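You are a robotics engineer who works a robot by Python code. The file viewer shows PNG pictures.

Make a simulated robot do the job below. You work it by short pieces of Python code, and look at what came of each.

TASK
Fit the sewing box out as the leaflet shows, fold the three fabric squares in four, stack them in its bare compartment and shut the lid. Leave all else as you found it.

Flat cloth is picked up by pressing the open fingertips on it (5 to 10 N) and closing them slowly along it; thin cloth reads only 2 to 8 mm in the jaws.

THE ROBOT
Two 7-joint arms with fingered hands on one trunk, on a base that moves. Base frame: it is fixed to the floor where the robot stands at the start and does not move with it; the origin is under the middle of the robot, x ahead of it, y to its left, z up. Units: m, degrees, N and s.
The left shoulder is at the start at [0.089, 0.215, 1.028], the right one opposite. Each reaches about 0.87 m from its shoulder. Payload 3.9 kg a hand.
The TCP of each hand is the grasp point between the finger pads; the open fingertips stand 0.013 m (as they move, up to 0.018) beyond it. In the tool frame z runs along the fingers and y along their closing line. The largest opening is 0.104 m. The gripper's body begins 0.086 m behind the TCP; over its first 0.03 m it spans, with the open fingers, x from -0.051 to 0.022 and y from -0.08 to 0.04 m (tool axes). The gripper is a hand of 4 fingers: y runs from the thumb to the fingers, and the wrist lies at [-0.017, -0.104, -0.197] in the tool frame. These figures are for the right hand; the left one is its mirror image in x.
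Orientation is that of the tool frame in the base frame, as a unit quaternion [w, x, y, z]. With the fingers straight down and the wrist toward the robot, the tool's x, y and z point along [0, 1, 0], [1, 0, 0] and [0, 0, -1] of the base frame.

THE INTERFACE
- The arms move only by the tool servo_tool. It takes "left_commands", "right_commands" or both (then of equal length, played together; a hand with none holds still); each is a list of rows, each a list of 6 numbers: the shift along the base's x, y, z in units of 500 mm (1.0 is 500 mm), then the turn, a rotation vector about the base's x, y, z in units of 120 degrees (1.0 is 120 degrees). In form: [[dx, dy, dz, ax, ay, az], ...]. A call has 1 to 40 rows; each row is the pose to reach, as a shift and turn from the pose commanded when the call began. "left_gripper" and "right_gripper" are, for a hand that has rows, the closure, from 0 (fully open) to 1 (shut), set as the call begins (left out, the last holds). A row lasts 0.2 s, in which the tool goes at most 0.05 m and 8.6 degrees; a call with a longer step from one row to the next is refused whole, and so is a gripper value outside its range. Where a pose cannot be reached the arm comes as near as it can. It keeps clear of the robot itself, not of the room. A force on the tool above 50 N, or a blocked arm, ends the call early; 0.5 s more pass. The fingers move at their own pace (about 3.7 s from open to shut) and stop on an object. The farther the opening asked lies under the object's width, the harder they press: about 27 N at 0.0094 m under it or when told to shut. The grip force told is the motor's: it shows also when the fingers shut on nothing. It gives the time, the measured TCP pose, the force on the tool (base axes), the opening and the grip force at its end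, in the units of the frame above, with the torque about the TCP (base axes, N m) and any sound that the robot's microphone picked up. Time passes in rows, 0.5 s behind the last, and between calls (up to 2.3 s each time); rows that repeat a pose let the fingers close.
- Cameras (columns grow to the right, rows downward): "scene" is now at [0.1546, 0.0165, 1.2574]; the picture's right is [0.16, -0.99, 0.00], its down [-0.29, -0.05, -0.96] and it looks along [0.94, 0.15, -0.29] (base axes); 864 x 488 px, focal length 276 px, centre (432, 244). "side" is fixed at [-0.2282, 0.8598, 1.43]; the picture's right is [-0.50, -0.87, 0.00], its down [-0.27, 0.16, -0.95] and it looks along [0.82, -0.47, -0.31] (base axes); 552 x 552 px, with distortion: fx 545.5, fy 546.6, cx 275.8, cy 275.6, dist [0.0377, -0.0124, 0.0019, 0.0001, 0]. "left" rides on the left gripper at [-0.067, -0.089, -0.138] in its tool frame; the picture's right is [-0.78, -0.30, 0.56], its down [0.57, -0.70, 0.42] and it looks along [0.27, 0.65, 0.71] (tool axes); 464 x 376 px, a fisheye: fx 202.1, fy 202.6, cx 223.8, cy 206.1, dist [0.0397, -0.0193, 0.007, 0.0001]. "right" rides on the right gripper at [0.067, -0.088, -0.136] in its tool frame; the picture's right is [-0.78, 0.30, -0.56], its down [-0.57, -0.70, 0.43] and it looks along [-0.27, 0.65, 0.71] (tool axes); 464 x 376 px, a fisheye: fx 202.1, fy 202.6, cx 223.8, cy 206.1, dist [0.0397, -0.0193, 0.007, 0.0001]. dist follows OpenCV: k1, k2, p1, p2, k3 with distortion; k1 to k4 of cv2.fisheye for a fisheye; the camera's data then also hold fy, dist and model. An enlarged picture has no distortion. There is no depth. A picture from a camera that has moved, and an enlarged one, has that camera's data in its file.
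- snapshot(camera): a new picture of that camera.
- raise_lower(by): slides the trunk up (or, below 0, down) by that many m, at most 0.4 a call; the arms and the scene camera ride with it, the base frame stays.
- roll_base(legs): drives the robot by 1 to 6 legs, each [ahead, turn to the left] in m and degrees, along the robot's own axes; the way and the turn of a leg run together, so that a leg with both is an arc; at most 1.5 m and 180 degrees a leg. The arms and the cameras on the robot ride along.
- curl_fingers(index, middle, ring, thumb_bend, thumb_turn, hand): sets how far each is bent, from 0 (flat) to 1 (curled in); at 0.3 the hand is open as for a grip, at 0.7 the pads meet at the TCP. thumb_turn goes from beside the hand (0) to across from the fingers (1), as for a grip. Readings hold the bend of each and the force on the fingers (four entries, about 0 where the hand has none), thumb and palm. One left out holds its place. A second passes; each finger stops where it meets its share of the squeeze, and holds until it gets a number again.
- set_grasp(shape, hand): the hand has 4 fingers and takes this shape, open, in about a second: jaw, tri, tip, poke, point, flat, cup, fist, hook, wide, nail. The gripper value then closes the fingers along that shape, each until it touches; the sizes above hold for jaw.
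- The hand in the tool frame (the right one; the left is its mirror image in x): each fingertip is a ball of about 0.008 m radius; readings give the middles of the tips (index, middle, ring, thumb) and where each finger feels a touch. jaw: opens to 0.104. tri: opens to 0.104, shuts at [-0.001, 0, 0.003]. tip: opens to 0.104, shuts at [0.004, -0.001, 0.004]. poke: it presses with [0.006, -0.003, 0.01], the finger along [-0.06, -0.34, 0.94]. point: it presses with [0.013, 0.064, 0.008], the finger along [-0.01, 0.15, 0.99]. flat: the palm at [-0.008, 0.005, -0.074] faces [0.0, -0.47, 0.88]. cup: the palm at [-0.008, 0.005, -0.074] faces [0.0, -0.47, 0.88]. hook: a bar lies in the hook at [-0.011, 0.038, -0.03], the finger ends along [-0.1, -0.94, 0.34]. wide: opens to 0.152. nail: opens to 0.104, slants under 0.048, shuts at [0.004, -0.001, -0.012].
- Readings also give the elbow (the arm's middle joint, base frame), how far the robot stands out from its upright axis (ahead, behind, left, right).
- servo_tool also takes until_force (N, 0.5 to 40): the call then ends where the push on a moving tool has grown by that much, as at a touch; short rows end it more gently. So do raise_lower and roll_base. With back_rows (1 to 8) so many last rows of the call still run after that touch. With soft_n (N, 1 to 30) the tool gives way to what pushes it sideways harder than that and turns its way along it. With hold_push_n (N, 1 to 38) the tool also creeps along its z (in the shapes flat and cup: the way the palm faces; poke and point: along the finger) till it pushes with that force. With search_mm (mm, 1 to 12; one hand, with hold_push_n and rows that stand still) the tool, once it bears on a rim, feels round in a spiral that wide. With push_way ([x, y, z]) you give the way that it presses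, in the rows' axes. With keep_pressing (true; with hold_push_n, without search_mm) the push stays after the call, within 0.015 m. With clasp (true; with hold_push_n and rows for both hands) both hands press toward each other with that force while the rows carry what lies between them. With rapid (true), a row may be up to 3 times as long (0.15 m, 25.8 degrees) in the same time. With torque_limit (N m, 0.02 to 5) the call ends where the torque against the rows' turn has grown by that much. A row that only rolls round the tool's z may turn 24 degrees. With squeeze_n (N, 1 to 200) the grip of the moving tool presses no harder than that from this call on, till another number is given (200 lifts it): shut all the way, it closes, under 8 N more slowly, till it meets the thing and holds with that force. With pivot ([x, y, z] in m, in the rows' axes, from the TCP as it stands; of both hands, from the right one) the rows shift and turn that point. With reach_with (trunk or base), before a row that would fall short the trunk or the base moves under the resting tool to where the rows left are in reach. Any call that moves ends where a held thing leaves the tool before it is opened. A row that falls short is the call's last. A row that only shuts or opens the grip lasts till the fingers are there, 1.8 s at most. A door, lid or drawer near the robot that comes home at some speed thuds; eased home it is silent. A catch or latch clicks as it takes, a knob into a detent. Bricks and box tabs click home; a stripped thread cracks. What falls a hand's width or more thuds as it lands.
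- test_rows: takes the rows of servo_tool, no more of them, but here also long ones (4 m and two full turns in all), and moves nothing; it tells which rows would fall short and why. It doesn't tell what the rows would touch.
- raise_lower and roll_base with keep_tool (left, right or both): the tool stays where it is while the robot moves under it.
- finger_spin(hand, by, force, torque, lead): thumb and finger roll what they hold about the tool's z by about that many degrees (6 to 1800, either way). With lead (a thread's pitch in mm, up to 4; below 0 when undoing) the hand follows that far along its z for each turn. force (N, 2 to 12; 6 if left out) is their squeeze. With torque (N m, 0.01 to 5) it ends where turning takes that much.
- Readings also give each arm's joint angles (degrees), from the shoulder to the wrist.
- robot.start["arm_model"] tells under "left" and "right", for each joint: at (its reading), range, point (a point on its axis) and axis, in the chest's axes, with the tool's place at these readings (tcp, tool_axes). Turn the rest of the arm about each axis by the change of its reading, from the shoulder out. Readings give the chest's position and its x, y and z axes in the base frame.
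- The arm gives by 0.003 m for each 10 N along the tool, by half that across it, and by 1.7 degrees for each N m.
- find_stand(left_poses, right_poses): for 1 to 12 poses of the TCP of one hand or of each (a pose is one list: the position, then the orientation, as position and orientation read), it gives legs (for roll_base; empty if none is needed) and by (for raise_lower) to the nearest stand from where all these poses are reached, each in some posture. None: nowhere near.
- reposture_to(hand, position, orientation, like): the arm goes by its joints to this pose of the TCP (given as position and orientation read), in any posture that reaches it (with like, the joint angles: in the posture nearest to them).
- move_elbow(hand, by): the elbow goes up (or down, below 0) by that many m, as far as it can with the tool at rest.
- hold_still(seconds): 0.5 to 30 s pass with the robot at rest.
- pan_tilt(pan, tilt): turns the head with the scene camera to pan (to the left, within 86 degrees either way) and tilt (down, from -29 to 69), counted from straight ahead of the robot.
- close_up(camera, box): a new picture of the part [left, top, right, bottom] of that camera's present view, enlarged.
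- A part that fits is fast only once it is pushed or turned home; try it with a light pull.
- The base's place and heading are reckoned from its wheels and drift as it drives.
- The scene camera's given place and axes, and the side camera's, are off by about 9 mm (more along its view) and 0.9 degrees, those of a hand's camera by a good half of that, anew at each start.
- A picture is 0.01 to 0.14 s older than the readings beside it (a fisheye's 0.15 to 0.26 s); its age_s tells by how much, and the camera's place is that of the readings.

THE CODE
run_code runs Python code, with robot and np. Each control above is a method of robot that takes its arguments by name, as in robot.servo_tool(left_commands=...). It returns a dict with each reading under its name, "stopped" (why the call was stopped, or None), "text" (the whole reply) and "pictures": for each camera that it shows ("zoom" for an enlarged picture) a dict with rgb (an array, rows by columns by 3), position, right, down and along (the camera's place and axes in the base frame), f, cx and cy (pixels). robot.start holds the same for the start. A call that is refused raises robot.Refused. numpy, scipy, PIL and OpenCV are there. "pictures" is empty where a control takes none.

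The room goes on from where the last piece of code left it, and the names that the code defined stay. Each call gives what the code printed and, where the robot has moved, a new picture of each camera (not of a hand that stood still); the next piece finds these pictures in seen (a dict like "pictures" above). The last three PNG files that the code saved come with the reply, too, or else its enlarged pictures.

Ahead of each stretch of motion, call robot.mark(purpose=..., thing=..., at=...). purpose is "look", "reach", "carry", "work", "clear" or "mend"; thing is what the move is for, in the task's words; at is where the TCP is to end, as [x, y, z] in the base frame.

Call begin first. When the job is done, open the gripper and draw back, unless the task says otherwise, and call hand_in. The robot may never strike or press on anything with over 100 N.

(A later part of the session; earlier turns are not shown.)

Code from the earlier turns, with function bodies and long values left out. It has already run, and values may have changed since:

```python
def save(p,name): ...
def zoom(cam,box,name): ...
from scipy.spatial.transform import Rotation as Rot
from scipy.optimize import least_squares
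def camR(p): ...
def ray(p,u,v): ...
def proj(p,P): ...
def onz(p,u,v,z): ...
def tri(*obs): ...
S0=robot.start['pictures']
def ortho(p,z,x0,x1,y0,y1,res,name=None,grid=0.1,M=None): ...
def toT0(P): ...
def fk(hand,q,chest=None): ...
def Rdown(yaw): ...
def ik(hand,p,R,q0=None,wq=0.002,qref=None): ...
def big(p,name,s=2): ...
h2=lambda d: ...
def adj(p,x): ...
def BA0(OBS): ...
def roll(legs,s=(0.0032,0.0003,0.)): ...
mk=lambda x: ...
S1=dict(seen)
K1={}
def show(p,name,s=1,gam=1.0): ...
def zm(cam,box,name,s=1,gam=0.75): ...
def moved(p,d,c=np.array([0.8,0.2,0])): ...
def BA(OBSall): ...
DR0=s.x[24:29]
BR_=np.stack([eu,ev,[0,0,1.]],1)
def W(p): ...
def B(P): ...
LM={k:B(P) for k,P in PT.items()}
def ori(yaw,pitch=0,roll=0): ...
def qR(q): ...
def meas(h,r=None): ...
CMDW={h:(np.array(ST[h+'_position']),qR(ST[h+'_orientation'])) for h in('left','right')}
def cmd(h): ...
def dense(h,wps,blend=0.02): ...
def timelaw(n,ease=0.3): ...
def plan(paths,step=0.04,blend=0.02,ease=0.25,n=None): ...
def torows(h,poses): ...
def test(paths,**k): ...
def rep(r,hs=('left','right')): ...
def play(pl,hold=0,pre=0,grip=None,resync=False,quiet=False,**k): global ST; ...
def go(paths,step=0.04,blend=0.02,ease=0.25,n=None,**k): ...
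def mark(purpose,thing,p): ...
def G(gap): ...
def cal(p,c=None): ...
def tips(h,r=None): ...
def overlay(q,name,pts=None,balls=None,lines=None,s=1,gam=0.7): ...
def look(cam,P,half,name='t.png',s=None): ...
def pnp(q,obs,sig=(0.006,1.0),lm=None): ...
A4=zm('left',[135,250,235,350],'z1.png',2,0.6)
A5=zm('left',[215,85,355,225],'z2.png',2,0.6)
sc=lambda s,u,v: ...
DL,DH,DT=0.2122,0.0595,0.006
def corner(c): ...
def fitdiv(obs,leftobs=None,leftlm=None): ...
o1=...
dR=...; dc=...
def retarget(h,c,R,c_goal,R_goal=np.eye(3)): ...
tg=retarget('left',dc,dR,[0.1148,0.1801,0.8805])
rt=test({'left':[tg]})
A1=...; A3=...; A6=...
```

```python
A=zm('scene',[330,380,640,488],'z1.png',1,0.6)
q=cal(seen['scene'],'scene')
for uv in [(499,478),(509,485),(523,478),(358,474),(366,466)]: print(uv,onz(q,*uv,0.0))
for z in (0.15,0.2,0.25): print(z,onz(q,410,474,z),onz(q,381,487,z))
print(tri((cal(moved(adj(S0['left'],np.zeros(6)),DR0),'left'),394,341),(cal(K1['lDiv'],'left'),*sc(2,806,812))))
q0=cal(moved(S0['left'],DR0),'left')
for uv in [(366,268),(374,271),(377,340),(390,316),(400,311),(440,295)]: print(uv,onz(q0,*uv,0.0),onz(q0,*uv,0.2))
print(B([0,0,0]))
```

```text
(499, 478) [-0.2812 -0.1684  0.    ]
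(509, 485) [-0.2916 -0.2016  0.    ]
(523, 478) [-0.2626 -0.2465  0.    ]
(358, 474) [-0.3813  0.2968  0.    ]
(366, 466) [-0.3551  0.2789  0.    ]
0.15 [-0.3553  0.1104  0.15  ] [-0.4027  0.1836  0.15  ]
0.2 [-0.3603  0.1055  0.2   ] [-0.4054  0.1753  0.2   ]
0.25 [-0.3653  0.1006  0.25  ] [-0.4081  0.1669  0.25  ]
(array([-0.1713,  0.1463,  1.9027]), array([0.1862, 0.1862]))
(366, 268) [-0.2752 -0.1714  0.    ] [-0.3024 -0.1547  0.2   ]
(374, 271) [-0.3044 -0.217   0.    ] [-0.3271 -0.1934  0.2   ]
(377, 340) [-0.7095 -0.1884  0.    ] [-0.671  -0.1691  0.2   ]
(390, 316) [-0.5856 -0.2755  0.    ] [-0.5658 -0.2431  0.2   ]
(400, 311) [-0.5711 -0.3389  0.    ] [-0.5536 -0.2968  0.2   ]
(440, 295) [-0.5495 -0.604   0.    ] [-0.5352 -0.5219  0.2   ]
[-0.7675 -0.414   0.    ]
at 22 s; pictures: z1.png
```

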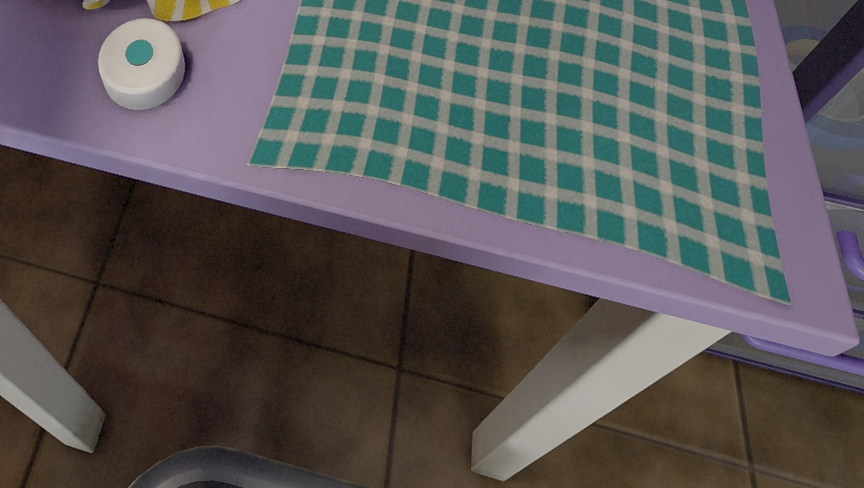

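```python
mark('carry','divider',cmd('left')[0])
r=robot.roll_base(legs=[[0.04,0]],keep_tool='left'); ST=r
def sync():
    for h in('left','right'): CMDW[h]=(np.array(ST[h+'_position']),qR(ST[h+'_orientation']))
rep(r); sync()
A1=look('scene',[0.1,0.18,0.87],45); overlay(cal(A1),'z1.png',LM,s=1.5)
A6=look('right',[0.1,0.18,0.87],32); overlay(cal(A6),'z2.png',LM,s=2,gam=0.6)
```

```text
t 23.3 stopped None chest [-0.5495 -0.0097  1.0016]
  left p [0.1111 0.1747 0.9039] yaw -89.8 z [ 0.  0. -1.] off [ 0.1  0.2 -0.1] F [ 0.1 -0.1 -0.6] gap 0.0022 grip 16.3 ff [9.1, 2.7, 1.6, 0.0, 13.6, 0.1] 
    q [84.0, 52.0, -59.1, 61.6, 120.8, -86.4, -60.7] elbow [-0.21  0.35  1.05]
  right p [ 0.0364 -0.1593  1.1969] yaw 1.2 z [ 0.002 -0.001 -1.   ] off [40.6  1.2  0. ] F [ 0.   0.2 -0.1] gap 0.1036 grip 0.0 ff [0.1, 0.0, 0.1, 0.0, 0.1, 0.0] 
    q [113.1, 65.1, -61.1, 88.8, 90.0, -98.4, 49.5] elbow [-0.27 -0.38  1.18]
  >> left_touch: [[-0.0081, 0.0013, 0.0035], [0.0106, 0.0001, 0.0029], [0.0294, -0.0013, -0.0002], [0.0003, -0.0043, 0.0036]]
at 23 s; pictures: scene, right, side, z1.png, z2.png
```

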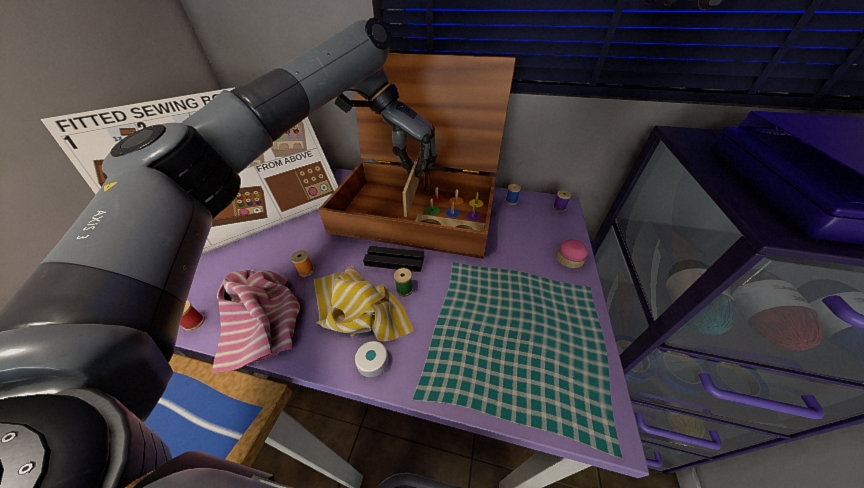

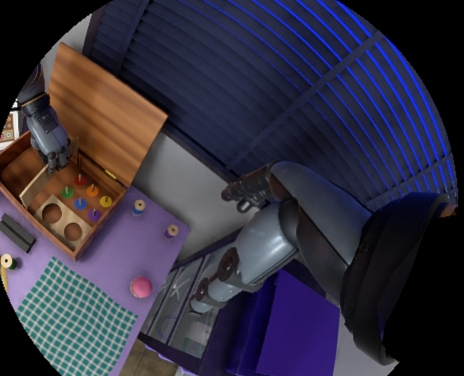

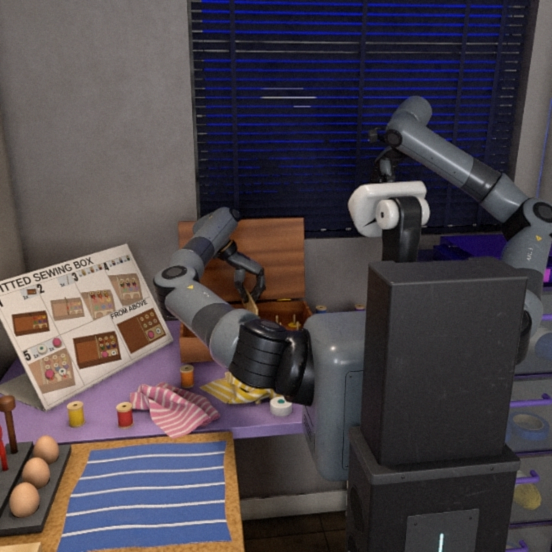

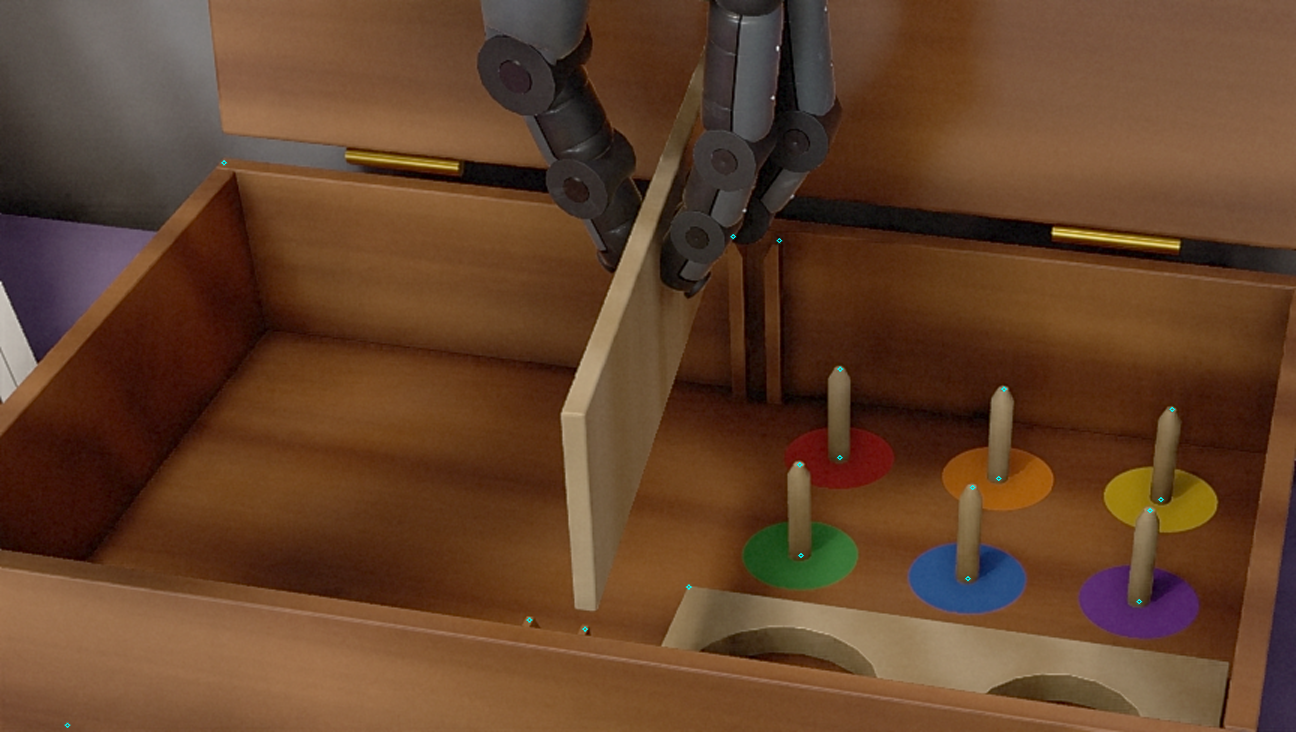

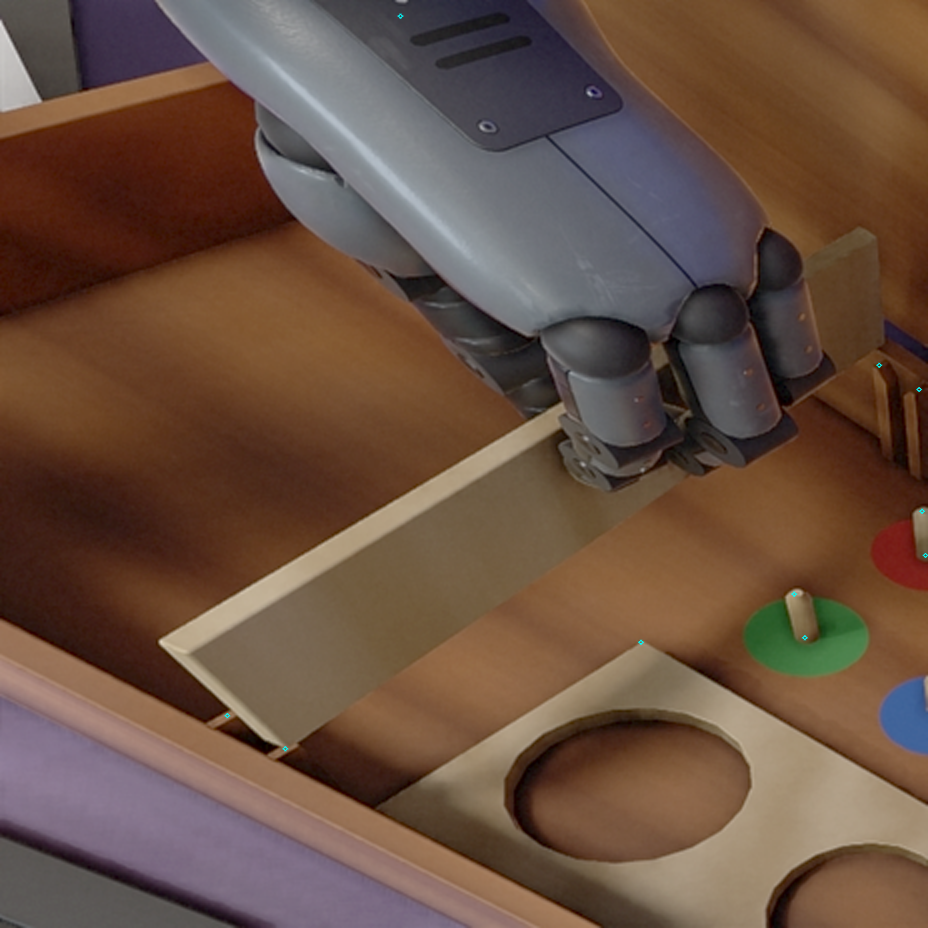

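```python
o1=[(cal(A1),1.5,dict(ftl=(561,414),ftr=(585,416),fbl=(574,608),fbr=(597,610))),(cal(A6),2,dict(ftl=(158,642),ftr=(187,655),fbr=(288,750),btl=(861,227),btr=(877,238),bbr=(884,343)))]
dc,dR=fitdiv(o1)
tg=retarget('left',dc,dR,[0.1146,0.1801,0.8805]); print(tg[0])
rt=test({'left':[tg]})
if 'every row' in rt['text']:
    mark('carry','divider',tg[0]); r=go({'left':[tg]},n=3)
    A1=look('scene',[0.1,0.18,0.87],45); overlay(cal(A1),'z1.png',LM,s=1.5)
    A6=look('right',[0.11,0.18,0.87],32); overlay(cal(A6),'z2.png',LM,s=2,gam=0.6)
    A3=look('left',[0.01,0.18,0.86],40); overlay(cal(A3),'z3.png',LM,s=2)
```

```text
centre [0.1156 0.18   0.8849] turn [ 1.8762 -1.0364  5.1012] res [ 0.1 -0.3  0.6  0.   0.1  0.4  0.   0.7 -0.8 -0.4  0.4 -0.  -0.3 -0.9 -0.7 -0.2  0.3  0.   0.6  0.   0.   0.   0.   0.   0.   0. ] cam [0. 0. 0.] [0. 0. 0.]
 front bottom [0.0104 0.1716 0.8531] back bottom [0.2217 0.1904 0.8572]
[0.11   0.1759 0.8998]
1 rows: every row is in reach
left fingertips at the last pose, as now bent (base frame): [[1.025, 0.216, 0.897], [1.041, 0.208, 0.897], [1.058, 0.201, 0.899], [1.039, 0.229, 0.898]]
t 24.3 stopped None chest [-0.5498 -0.0098  1.0016]
  left p [0.1098 0.1755 0.8996] yaw -94.7 z [-0.017 -0.033 -0.999] off [-0.2 -0.4 -0.2] F [-0.1 -0.1 -0.4] gap 0.0022 grip 16.2 ff [9.0, 2.8, 1.7, 0.0, 13.7, 0.1] 
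    q [83.9, 49.1, -57.7, 55.9, 122.1, -90.9, -66.7] elbow [-0.21  0.34  1.05]
  >> left_touch: [[-0.0085, 0.0008, 0.0041], [0.0109, -0.0003, 0.0029], [0.0293, -0.0013, 0.0005], [0.0001, -0.0045, 0.0031]]
  >> left joints allow a turn about the tool's z of: [20.0, -210.0]
at 24 s; pictures: scene, left, side, z1.png, z2.png, z3.png
```

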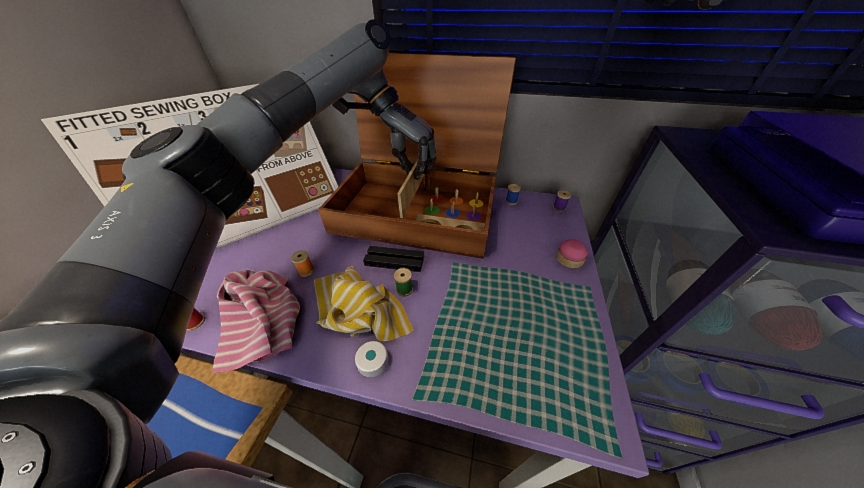

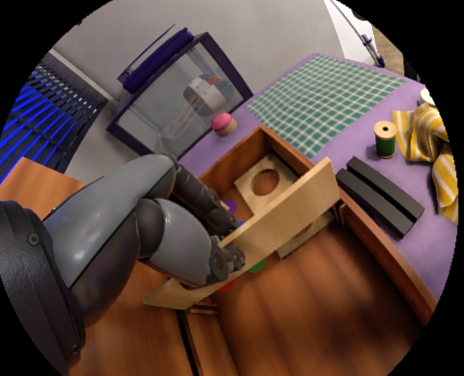

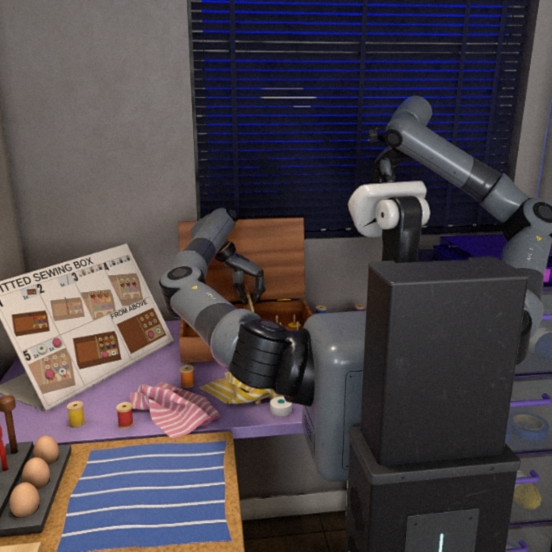

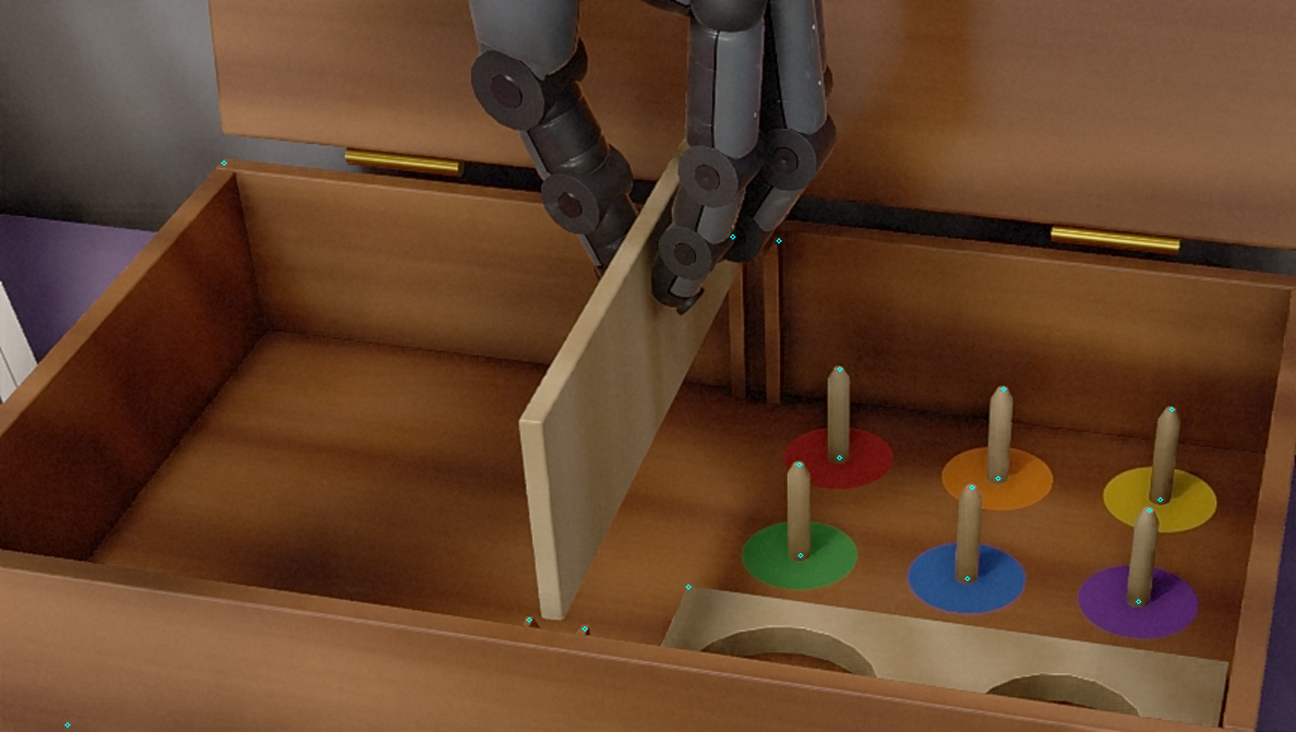

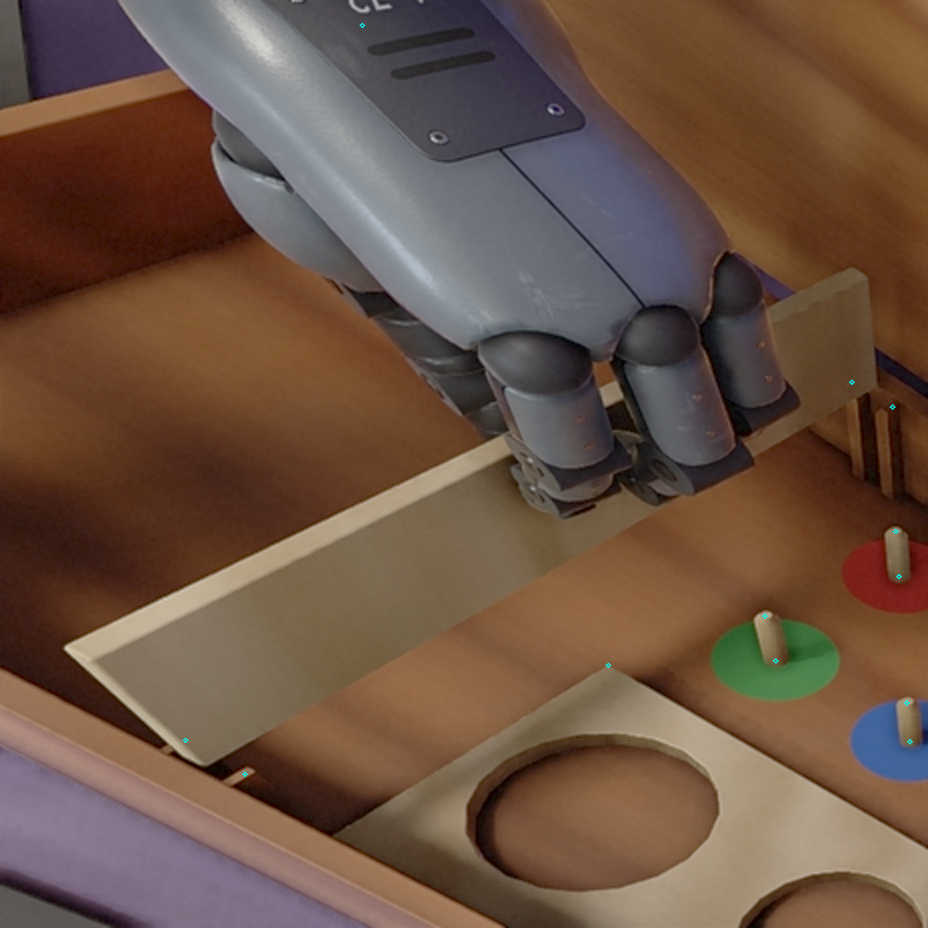

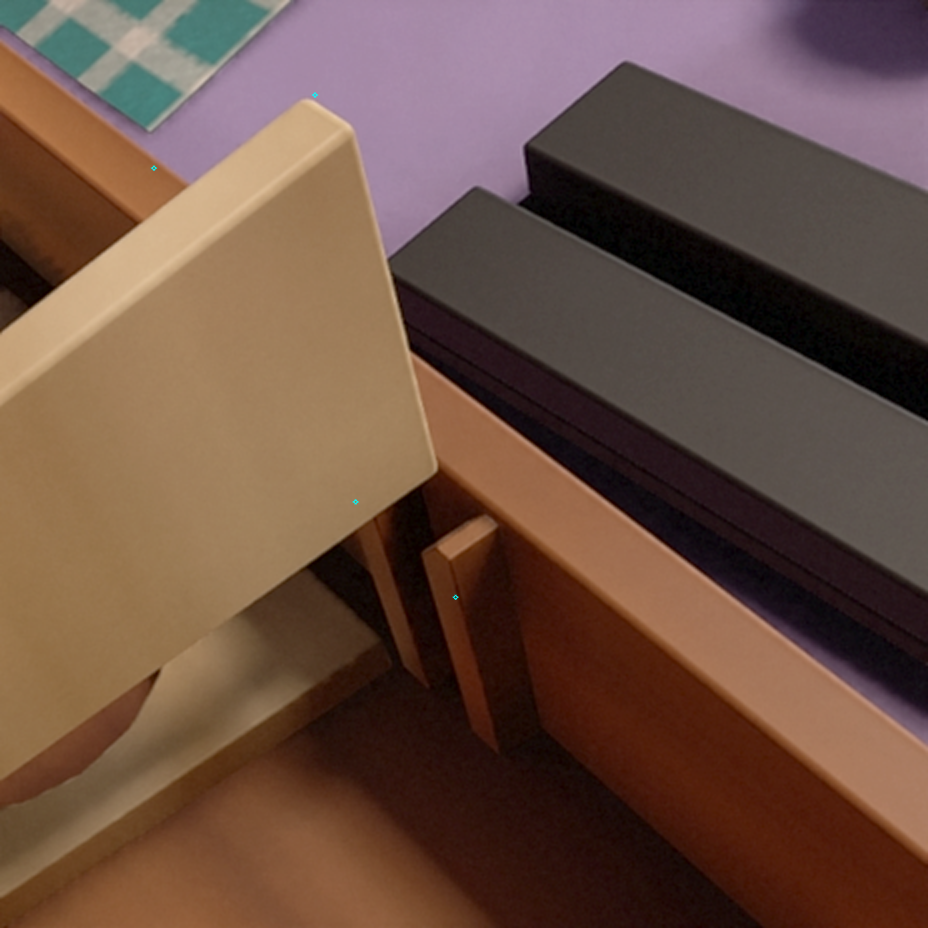

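```python
o1=[(cal(A1),1.5,dict(ftl=(519,422),ftr=(543,424),fbl=(542,617),fbr=(564,620))),(cal(A6),2,dict(ftl=(63,649),ftr=(93,663),fbr=(206,767),btl=(853,267),btr=(868,278),bbr=(878,387)))]
dc,dR=fitdiv(o1)
A4=zm('left',[150,275,230,355],'z1.png',2,0.6)
print([onz(cal(A6),*sc(2,*p),0.848).round(4) for p in [(100,724),(400,880)]])
```

```text
centre [0.1141 0.1805 0.8806] turn [ 0.0828 -0.3308  0.4104] res [ 0.4 -0.4  0.4  0.3 -0.1  0.3  0.   0.4 -0.2 -0.7 -0.4 -0.1  0.2 -0.2 -0.5 -0.   0.4  0.3  0.1 -0.3  0.   0.   0.   0.   0.   0. ] cam [0. 0. 0.] [0. 0. 0.]
 front bottom [0.0082 0.1798 0.8503] back bottom [0.2204 0.1813 0.8515]
[array([0.0062, 0.2007, 0.848 ]), array([0.0055, 0.1263, 0.848 ])]
at 24 s; pictures: z1.png
```

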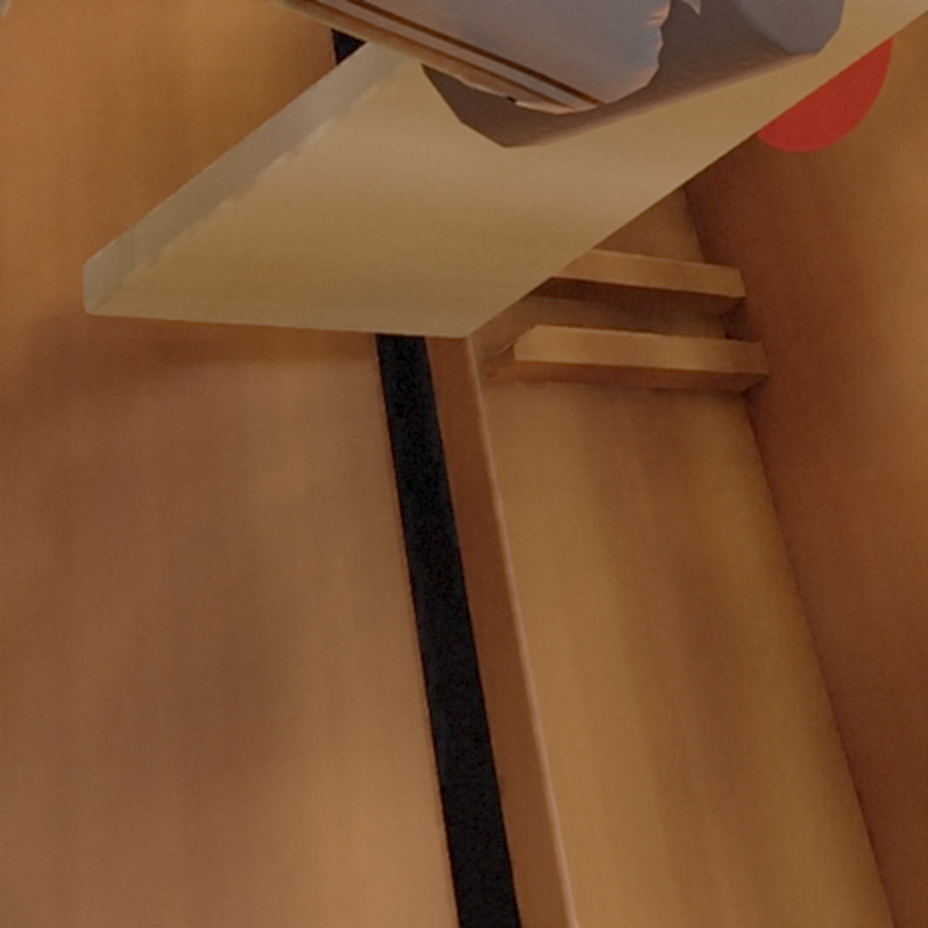

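```python
tg=retarget('left',dc,dR,[0.1149,0.1801,0.8795]); pe=tg[0]+[0,0,-0.068]
mark('carry','divider',pe+[0,0,0.005])
rows=[tg]+[(tg[0]+(pe-tg[0])*t,tg[1]) for t in np.linspace(0,1,15)[1:]]
r=play({'left':rows},until_force=5)
```

```text
resync left was off [-0.0002 -0.0004  0.0049]
t 28.2 stopped stopped in row 15 (left hand): the force on the tool changed by as much as was asked; the commanded pose now lies on the row's line, as far along as the tool got chest [-0.5499 -0.0097  1.0016]
  left p [0.1107 0.1751 0.8356] yaw -95.2 z [-0.021 -0.033 -0.999] off [0. 0. 0.] F [-0.  -0.2  1.3] gap 0.0029 grip 16.2 ff [9.8, 2.9, 2.0, 0.1, 14.8, 0.0] 
    q [77.8, 47.4, -57.3, 56.8, 119.6, -87.0, -70.2] elbow [-0.21  0.34  1.02]
  >> left_touch: [[-0.008, 0.0005, 0.0045], [0.0102, 0.0001, 0.0026], [0.0289, -0.0023, -0.0006], [-0.0004, -0.0052, 0.0025]]
  >> left joints allow a turn about the tool's z of: [20.0, -220.0]
  >> stopped in row 15 (left hand): the force on the tool changed by as much as was asked; the commanded pose now lies on the row's line, as far along as the tool got
at 28 s; pictures: scene, left, side
```

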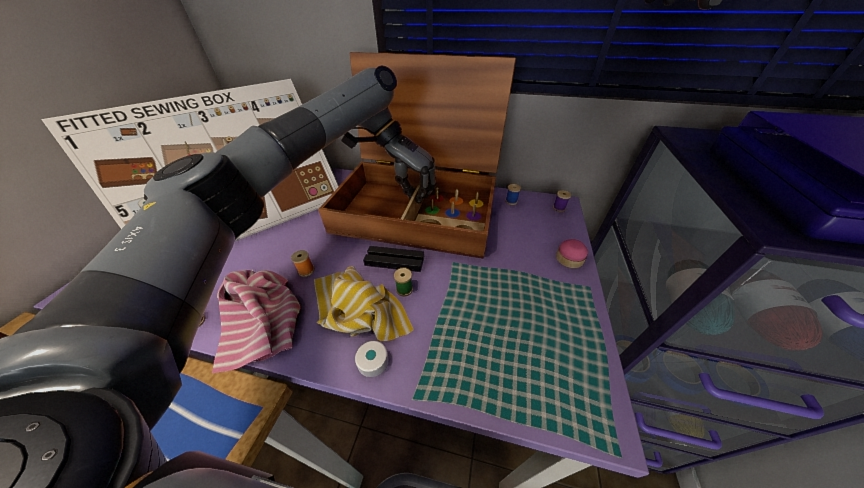

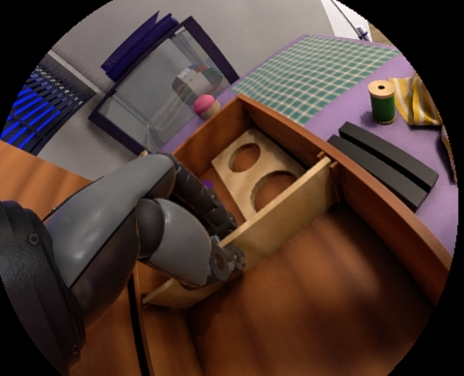

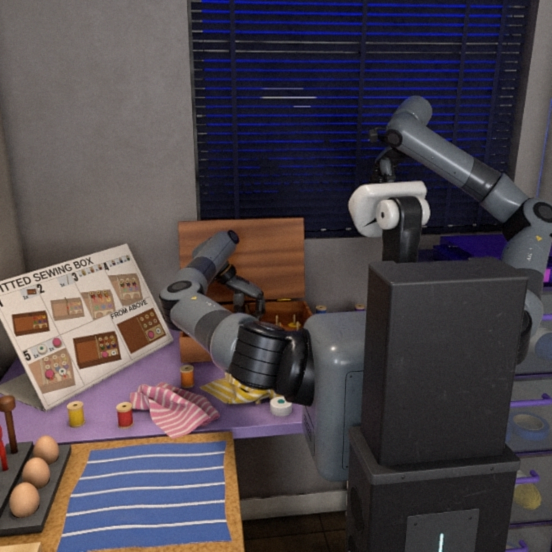

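```python
A1=look('scene',[0.1,0.18,0.83],45); overlay(cal(A1),'z1.png',s=1)
s1=cal(S1['scene'],'scene'); sd=cal(moved(adj(S0['side'],np.zeros(6)),DR0),'side'); s0=cal(moved(S0['scene'],DR0),'scene')
for k,o in {'leafBL':[(s1,170,258),(sd,46,409),(s0,264,301)],'leafBR':[(s1,345,194),(sd,173,340)],'leafTR':[(s1,300,76),(sd,127,244),(s0,371,218)],'leafTL':[(s1,69,111),(s0,260,224)],'wall':[(s1,381,49),(sd,198,221)]}.items():
    P,e=tri(*o); print(k,P,e)
CH=lambda:B(ST['chest position'])
def ikB(h,p,R,q0=None,ch=None):
    ch=CH() if ch is None else np.array(ch); Rc=BR_.T@np.array(ST['chest axes']).T
    q,e,ea=ik(h,Rc.T@(np.array(p)-ch),Rc.T@R,q0 if q0 is not None else ST[h+'_joint angles'])
    J=fk(h,q)[2]@Rc.T+ch
    print(h,np.array(p),'q',q.round(0),'err',round(e,3),round(ea,1),'elbow',J[3].round(2),'wrist',J[5].round(2)); return q
for yw in (-20,0,20,40):
    ikB('left',[-0.249,0.579,0.815],ori(yw,0,20)); ikB('left',[-0.269,0.477,0.815],ori(yw,0,20))
for yw in (-60,-75):
    ikB('left',[0.188,0.039,0.86],ori(yw,0,20)); ikB('left',[0.188,0.145,0.86],ori(yw,0,20))
```

```text
leafBL [-0.1929  0.6538  0.7872] [0.0027 0.0018 0.0045]
leafBR [0.1083 0.3931 0.7932] [0.0021 0.0021]
leafTR [0.231  0.5128 1.043 ] [0.0015 0.0008 0.0016]
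leafTL [-0.1145  0.7437  1.0524] [0.0013 0.0013]
wall [0.2836 0.3119 1.0935] [0.0023 0.0023]
left [-0.249  0.579  0.815] q [ 42. 145. -78. 118. 162. -27. -81.] err 0.021 4.1 elbow [-0.57  0.41  1.19] wrist [-0.35  0.59  1.  ]
left [-0.269  0.477  0.815] q [ 63. 145. -88. 141. 101. -33. -20.] err 0.055 12.9 elbow [-0.6   0.42  1.15] wrist [-0.29  0.49  1.  ]
left [-0.249  0.579  0.815] q [ 57. 145. -92. 132.  81. -24.   7.] err 0.03 5.7 elbow [-0.6   0.42  1.16] wrist [-0.31  0.54  1.  ]
left [-0.269  0.477  0.815] q [ 69. 145. -92. 142.  82. -42.  12.] err 0.053 14.3 elbow [-0.61  0.43  1.14] wrist [-0.28  0.48  1.02]
left [-0.249  0.579  0.815] q [ 62. 145. -97. 138.  51. -39.  48.] err 0.02 4.3 elbow [-0.61  0.42  1.15] wrist [-0.3  0.5  1. ]
left [-0.269  0.477  0.815] q [  99.  145. -115.  142.   63.  -68.   35.] err 0.053 14.2 elbow [-0.62  0.45  1.06] wrist [-0.27  0.46  1.02]
left [-0.249  0.579  0.815] q [ 66. 145. -99. 141.  47. -54.  67.] err 0.003 0.7 elbow [-0.61  0.43  1.14] wrist [-0.29  0.47  1.  ]
left [-0.269  0.477  0.815] q [ 24. 145. -51. 142.  80. -52.  71.] err 0.047 13.7 elbow [-0.52  0.4   1.22] wrist [-0.24  0.43  1.02]
left [0.188 0.039 0.86 ] q [ 78.  39. -61.  77.  72. -57. -13.] err 0.0 0.0 elbow [-0.19  0.31  1.  ] wrist [0.09 0.1  1.05]
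left [0.188 0.145 0.86 ] q [ 74.  52. -59.  81.  81. -56. -23.] err 0.0 0.0 elbow [-0.22  0.37  1.01] wrist [0.09 0.21 1.05]
left [0.188 0.039 0.86 ] q [ 81.  40. -64.  72.  90. -55. -37.] err 0.0 0.0 elbow [-0.19  0.31  1.02] wrist [0.11 0.13 1.05]
left [0.188 0.145 0.86 ] q [ 77.  51. -61.  74.  98. -58. -48.] err 0.0 0.0 elbow [-0.22  0.36  1.02] wrist [0.11 0.23 1.05]
at 28 s; pictures: z1.png
```

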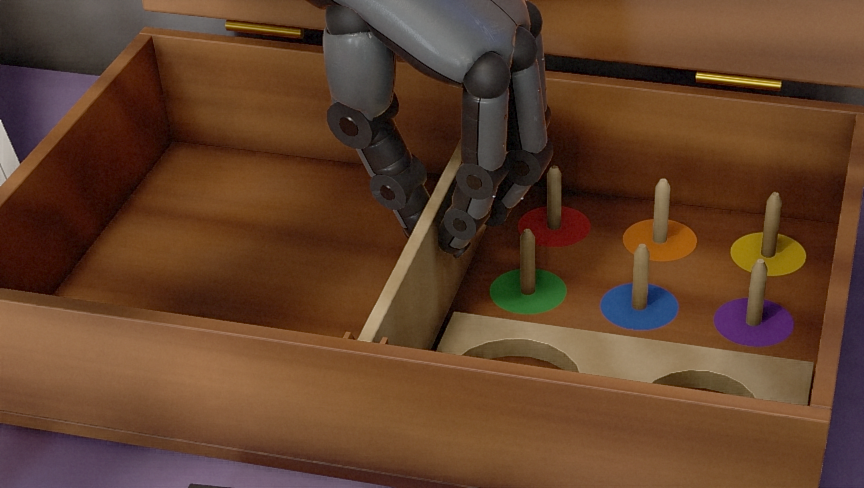

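```python
def tlong(h,wps):
    r=robot.test_rows(**{h+'_commands':torows(h,[(np.array(p,float),R) for p,R in wps])}); return r['text'].split('\n')[0]
for name,P in [('yellow',[-0.249,0.579,0.815]),('red',[-0.269,0.477,0.815]),('orange',[-0.116,0.352,0.815])]:
  for yw in (-45,-65,-85):
    for rl in (10,20):
        t=tlong('left',[([0.11,0.18,0.92],ori(-90)),([-0.1,0.35,0.92],ori(yw,0,rl)),(np.array(P)+[0,0,0.07],ori(yw,0,rl)),(P,ori(yw,0,rl))])
        print(name,yw,rl,t[:330])
```

```text
yellow -45 10 every row is in reach
yellow -45 20 every row is in reach
yellow -65 10 every row is in reach
yellow -65 20 every row is in reach
yellow -85 10 every row is in reach
yellow -85 20 every row is in reach
red -45 10 every row is in reach
red -45 20 every row is in reach
red -65 10 every row is in reach
red -65 20 every row is in reach
red -85 10 every row is in reach
red -85 20 every row is in reach
orange -45 10 every row is in reach
orange -45 20 every row is in reach
orange -65 10 every row is in reach
orange -65 20 every row is in reach
orange -85 10 every row is in reach
orange -85 20 every row is in reach
at 28 s; pictures: scene, side
```

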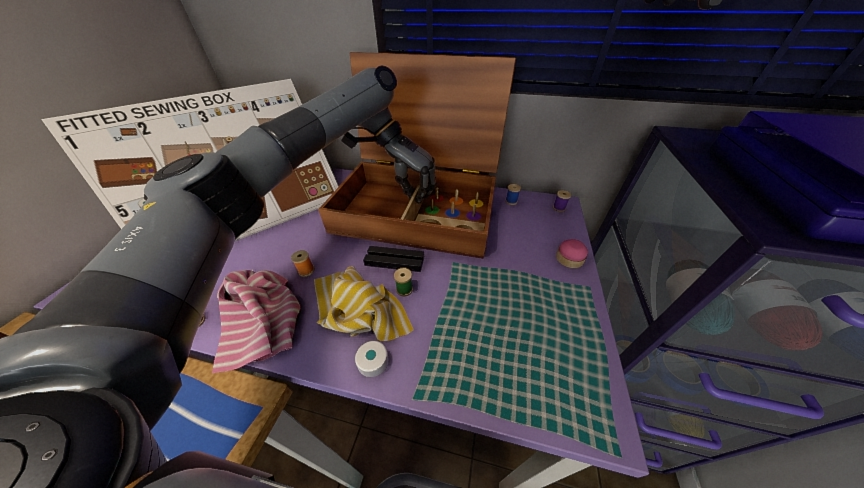

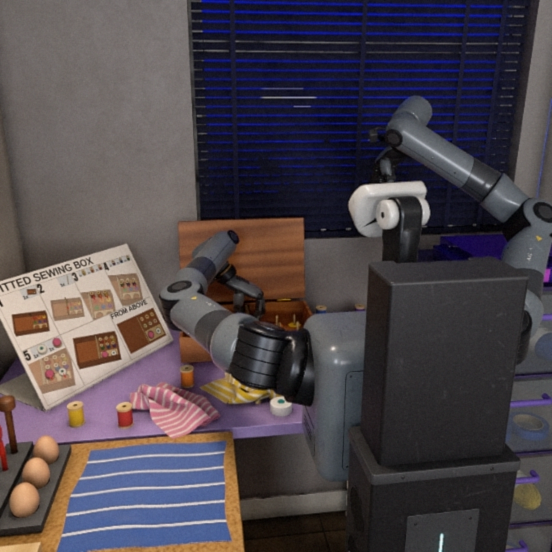

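```python
def family(h,p,R,ch=None,n=14,seed=0):
    ch=CH() if ch is None else np.array(ch); Rc=BR_.T@np.array(ST['chest axes']).T; rg=np.random.default_rng(seed); out=[]
    for i in range(n):
        q0=np.array([rg.uniform(-40,130),rg.uniform(0,140),rg.uniform(-130,0),rg.uniform(60,140),rg.uniform(0,150),rg.uniform(-100,-20),rg.uniform(-90,60)])
        q,e,ea=ik(h,Rc.T@(np.array(p)-ch),Rc.T@R,q0,wq=0.0005)
        if e<0.002 and ea<1: out.append((q,fk(h,q)[2][3]@Rc.T+ch))
    out.sort(key=lambda o:o[1][2])
    for q,e in out[::max(1,len(out)//5)]+out[-1:]: print('    ',q.round(0),'elbow',e.round(2))
def follow(h,wps,q0=None,ch=None,w=None):
    ch=CH() if ch is None else np.array(ch); Rc=BR_.T@np.array(ST['chest axes']).T; q=np.array(q0 if q0 is not None else ST[h+'_joint angles'])
    pl=plan({h:wps},step=0.04)[h]
    for i,(p,R) in enumerate(pl):
        q,e,ea=ik(h,Rc.T@(p-ch),Rc.T@R,q,wq=0.003)
        if i%3==0 or i==len(pl)-1: print('   ',p.round(2),q.round(0),round(e,3),'elbow',(fk(h,q)[2][3]@Rc.T+ch).round(2))
for name,P in [('yellow',[-0.249,0.579,0.815]),('red',[-0.269,0.477,0.815])]:
    for yw in (-45,-75):
        print(name,yw); family('left',P,ori(yw,0,15))
follow('left',[([0.11,0.18,0.92],ori(-90)),([-0.249,0.579,0.9],ori(-65,0,15)),([-0.249,0.579,0.815],ori(-65,0,15))])
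```

```text
yellow -45
     [ -10.   38.   62.  116.   79. -113.  -63.] elbow [-0.52  0.41  0.79]
     [ -22.   44.   61.  115.   87. -102.  -62.] elbow [-0.57  0.43  0.82]
     [ 77. 145. -98. 112. 144. -53. -88.] elbow [-0.62  0.43  1.12]
     [ 77. 145. -98. 112. 144. -53. -88.] elbow [-0.62  0.43  1.12]
     [ 77. 145. -98. 112. 144. -53. -88.] elbow [-0.62  0.43  1.12]
     [ 77. 145. -98. 112. 144. -53. -88.] elbow [-0.62  0.43  1.12]
     [ 23. 144. -87. 109.  19.  49.  37.] elbow [-0.54  0.41  1.21]
     [ 15. 145. -82. 111.  26.  51.  33.] elbow [-0.52  0.4   1.22]
yellow -75
     [ -20.   54.   57.  102.  102. -113.  -86.] elbow [-0.55  0.46  0.86]
     [ 122.  145. -120.  100.  125.  -88. -102.] elbow [-0.6   0.47  1.01]
     [ 101.  138. -111.   99.  138.  -80. -108.] elbow [-0.59  0.47  1.07]
     [ 100.  138. -111.   99.  139.  -80. -109.] elbow [-0.59  0.47  1.07]
     [  92.  136. -106.   98.  143.  -78. -112.] elbow [-0.58  0.46  1.09]
     [  54.  132.  -83.   96.  162.  -72. -123.] elbow [-0.55  0.46  1.15]
     [ -7. 140. -67.  95.  22.  73.  15.] elbow [-0.46  0.42  1.2 ]
     [  -9.  140.  -48.   87. -162.  -74. -146.] elbow [-0.45  0.42  1.2 ]
red -45
     [ -16.   26.   61.  139.   81. -113.  -53.] elbow [-0.56  0.36  0.76]
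     [ -16.   26.   61.  139.   81. -113.  -53.] elbow [-0.56  0.36  0.76]
     [ -22.   29.   61.  139.   85. -107.  -52.] elbow [-0.59  0.37  0.78]
     [-31.  34.  61. 138.  90. -98. -52.] elbow [-0.62  0.39  0.81]
     [-31.  34.  61. 138.  90. -98. -52.] elbow [-0.62  0.39  0.81]
red -75
     [ -23.   41.   59.  127.  103. -113.  -73.] elbow [-0.58  0.42  0.82]
     [ -26.   42.   59.  126.  105. -111.  -74.] elbow [-0.59  0.42  0.83]
     [ -30.   45.   59.  126.  107. -107.  -75.] elbow [-0.6   0.43  0.84]
     [  56.  145. -101.  114.  -18.   62.   43.] elbow [-0.6   0.42  1.16]
     [  55.  145. -101.  114.  -18.   62.   43.] elbow [-0.6   0.42  1.16]
     [  55.  145. -101.  114.  -18.   62.   43.] elbow [-0.6   0.42  1.16]
    [0.11 0.18 0.84] [ 78.  48. -57.  57. 120. -87. -69.] 0.0 elbow [-0.21  0.34  1.02]
    [0.11 0.18 0.9 ] [ 83.  51. -57.  60. 120. -88. -62.] 0.0 elbow [-0.21  0.35  1.04]
    [0.05 0.25 0.92] [ 75.  73. -54.  85. 124. -82. -56.] 0.0 elbow [-0.29  0.44  1.05]
    [-0.03  0.34  0.91] [ 65.  98. -52. 102. 134. -75. -62.] 0.0 elbow [-0.4   0.48  1.08]
    [-0.11  0.42  0.91] [ 61. 120. -58. 108. 146. -70. -77.] 0.0 elbow [-0.5   0.48  1.13]
    [-0.19  0.51  0.9 ] [ 62. 135. -69. 106. 154. -72. -94.] 0.0 elbow [-0.56  0.45  1.15]
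    [-0.25  0.58  0.88] [  63.  140.  -81.  100.  158.  -73. -107.] 0.0 elbow [-0.58  0.44  1.15]
    [-0.25  0.58  0.82] [  62.  137.  -88.  101.  158.  -66. -113.] 0.0 elbow [-0.57  0.45  1.14]
    [-0.25  0.58  0.82] [  62.  136.  -89.  101.  159.  -66. -113.] 0.0 elbow [-0.57  0.45  1.14]
at 28 s; pictures: none, as the robot has not moved
```

```python
ch=CH()+[0,0,0.16]
q0=ikB('left',[0.11,0.18,0.92],ori(-90),ch=ch)
for name,P in [('yellow',[-0.249,0.579,0.815]),('red',[-0.269,0.477,0.815])]:
    for yw in (-30,-60):
        print(name,yw); family('left',P,ori(yw,0,15),ch=ch,n=10)
for yw in (-60,-75):
    ikB('left',[0.188,0.039,0.86],ori(yw,0,18),ch=ch); ikB('left',[0.188,0.145,0.85],ori(yw,0,18),ch=ch)
for P,yw in [([0.229,-0.052,0.815],30),([0.229,-0.052,0.815],60),([0.225,-0.173,0.815],60),([0.133,0.039,0.85],50),([0.133,0.145,0.85],50),([0.04,-0.19,0.8],30),([0.05,0.13,0.8],80)]:
    ikB('right',P,ori(yw,0,-18),ch=ch)
```

```text
left [0.11 0.18 0.92] q [ 71.  49. -60.  63. 116. -76. -68.] err 0.0 0.0 elbow [-0.22  0.36  1.15] wrist [0.13 0.28 1.12]
yellow -30
     [ -9.  15.  56. 114.  53. -97. -74.] elbow [-0.52  0.31  0.89]
     [  94.  137. -134.  112.  131.  -24.  -81.] elbow [-0.59  0.46  1.23]
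     [  55.  126. -122.  112.   34.   22.   20.] elbow [-0.54  0.47  1.28]
     [  30.  125. -100.  114.   50.   24.   10.] elbow [-0.51  0.47  1.3 ]
     [ -6. 127. -68. 115.  68.  30.   1.] elbow [-0.47  0.46  1.31]
     [ -7. 127. -68. 115.  68.  30.   1.] elbow [-0.47  0.46  1.31]
yellow -60
     [-26.  41.  44. 102.  86. -91. -91.] elbow [-0.59  0.41  0.97]
     [-42.  60.  37. 100. 107. -70. -93.] elbow [-0.62  0.46  1.07]
     [  86.  122. -129.   94.  162.  -48. -126.] elbow [-0.52  0.49  1.25]
     [ 25. 118. -96.  95.  18.  48.  17.] elbow [-0.49  0.48  1.27]
     [ -33.  122.  -29.   86. -159.  -51. -147.] elbow [-0.44  0.47  1.28]
     [-24. 122. -53.  97.  34.  50.   9.] elbow [-0.46  0.48  1.28]
red -30
     [-21.   1.  47. 135.  49. -94. -67.] elbow [-0.58  0.24  0.89]
     [  67.  138. -130.  136.   61.    3.  -14.] elbow [-0.59  0.45  1.28]
     [  68.  138. -123.  137.  101.   -3.  -50.] elbow [-0.59  0.45  1.28]
     [  56.  134. -106.  131.  159.   -6.  -97.] elbow [-0.56  0.45  1.3 ]
     [  6. 133. -73. 138.  98.  22. -31.] elbow [-0.49  0.44  1.34]
     [ -5. 135. -64. 138. 100.  26. -30.] elbow [-0.47  0.44  1.35]
red -60
     [  96.  143. -134.  122.  129.  -40. -101.] elbow [-0.61  0.45  1.22]
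     [  62.  130. -109.  119.  162.  -32. -123.] elbow [-0.55  0.47  1.28]
     [ 27. 127. -99. 121.  24.  33.   8.] elbow [-0.51  0.46  1.31]
     [  9. 128. -83. 122.  34.  34.   1.] elbow [-0.49  0.46  1.32]
     [ -6. 130. -69. 123.  44.  37.  -5.] elbow [-0.47  0.45  1.33]
     [-12. 131. -65. 123.  47.  38.  -7.] elbow [-0.46  0.45  1.33]
left [0.188 0.039 0.86 ] q [ 64.  31. -62.  69.  63. -46. -17.] err 0.0 0.0 elbow [-0.2   0.29  1.08] wrist [0.1  0.11 1.05]
left [0.188 0.145 0.85 ] q [ 61.  43. -62.  73.  74. -43. -28.] err 0.0 0.0 elbow [-0.22  0.35  1.09] wrist [0.1  0.21 1.04]
left [0.188 0.039 0.86 ] q [ 71.  33. -69.  63.  88. -44. -44.] err 0.0 0.0 elbow [-0.19  0.29  1.11] wrist [0.12 0.13 1.05]
left [0.188 0.145 0.85 ] q [ 66.  43. -66.  65.  98. -46. -57.] err 0.0 0.0 elbow [-0.21  0.34  1.11] wrist [0.12 0.23 1.04]
right [ 0.229 -0.052  0.815] q [ 76.  22. -92.  50.  55. -38.  32.] err 0.0 0.0 elbow [-0.17 -0.24  1.11] wrist [ 0.12 -0.07  1.01]
right [ 0.229 -0.052  0.815] q [ 72.  23. -76.  47.  82. -35. -28.] err 0.0 0.0 elbow [-0.18 -0.25  1.1 ] wrist [ 0.14 -0.12  1.01]
right [ 0.225 -0.173  0.815] q [ 65.  38. -69.  55.  87. -38. -41.] err 0.0 0.0 elbow [-0.2  -0.33  1.09] wrist [ 0.13 -0.24  1.01]
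right [0.133 0.039 0.85 ] q [ 76.  32. -88.  81.  48. -43.  31.] err 0.0 0.0 elbow [-0.18 -0.28  1.12] wrist [ 0.03 -0.01  1.04]
right [0.133 0.145 0.85 ] q [ 82.  12. -92.  61.  54. -42.  32.] err 0.0 0.0 elbow [-0.17 -0.18  1.13] wrist [0.03 0.09 1.04]
right [ 0.04 -0.19  0.8 ] q [ 56.  67. -86. 112.  23. -47.  54.] err 0.0 0.0 elbow [-0.28 -0.45  1.12] wrist [-0.07 -0.2   0.99]
right [0.05 0.13 0.8 ] q [ 74.  25. -90.  83.  57. -31.   4.] err 0.0 0.0 elbow [-0.18 -0.26  1.1 ] wrist [-0.01  0.03  0.99]
at 28 s; pictures: none, as the robot has not moved
```

```python
mark('clear','divider',cmd('left')[0]+[0,0,0.15])
r=play({'left':[cmd('left')]*2},grip={'left':G(0.018)},quiet=True); print(r['left_finger_gap'],r['left_finger forces'])
ST=robot.raise_lower(by=0.15); sync()
mark('reach','yellow spool',[-0.25,0.58,0.87])
ST=robot.set_grasp(shape='tip',hand='left'); rep(ST); print(ST['left_fingertips'],ST['left_bend'])
follow('left',[([-0.05,0.33,0.96],ori(-80,0,8)),([-0.249,0.579,0.93],ori(-70,0,15)),([-0.249,0.579,0.815],ori(-70,0,15))])
```

```text
0.0191 [0.0, 0.0, 0.1, 0.0, 0.0, 0.0]
t 33.2 stopped None chest [-0.5499 -0.0097  1.1506]
  left p [0.1107 0.1752 0.9849] yaw -95.2 z [-0.023 -0.034 -0.999] off [-0.4  0.2  0.9] F [-0.  -0.2 -0.2] gap 0.1021 grip 0.0 ff [0.0, 0.0, 0.1, 0.0, 0.0, 0.0] 
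    q [77.9, 47.5, -57.5, 56.8, 119.7, -87.0, -70.1] elbow [-0.21  0.34  1.16]
  right p [ 0.0361 -0.1592  1.347 ] yaw 1.2 z [ 0.002 -0.001 -1.   ] off [-0.9 -0.   0.2] F [-0.4  0.2  0. ] gap 0.1036 grip 0.1 ff [0.0, 0.1, 0.1, 0.0, 0.0, 0.0] 
    q [113.4, 65.0, -61.4, 88.5, 90.1, -98.4, 49.3] elbow [-0.27 -0.38  1.33]
[[-0.0117, 0.0546, 0.0042], [0.0103, -0.003, -0.0435], [0.03, -0.0087, -0.0499], [-0.0001, -0.0596, 0.0015]] [0.32, 0.92, 0.93, 0.3, 0.97]
    [0.11 0.18 0.98] [ 77.  49. -57.  60. 120. -86. -69.] 0.0 elbow [-0.21  0.35  1.16]
    [0.06 0.23 0.98] [ 69.  67. -56.  82. 122. -77. -64.] 0.0 elbow [-0.27  0.43  1.17]
    [-0.03  0.31  0.96] [ 56.  94. -54. 106. 129. -63. -66.] 0.0 elbow [-0.39  0.49  1.21]
    [-0.1   0.4   0.95] [ 50. 115. -60. 113. 145. -56. -85.] 0.0 elbow [-0.47  0.48  1.26]
    [-0.18  0.49  0.94] [  49.  127.  -72.  109.  157.  -58. -107.] 0.0 elbow [-0.52  0.46  1.29]
    [-0.25  0.58  0.92] [  57.  131.  -90.   98.  162.  -64. -123.] 0.0 elbow [-0.54  0.46  1.29]
    [-0.25  0.58  0.83] [  72.  122. -114.   92.  162.  -57. -131.] 0.0 elbow [-0.52  0.48  1.25]
    [-0.25  0.58  0.82] [  82.  120. -125.   90.  162.  -56. -133.] 0.0 elbow [-0.51  0.49  1.24]
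at 33 s; pictures: scene, right, left, side
```

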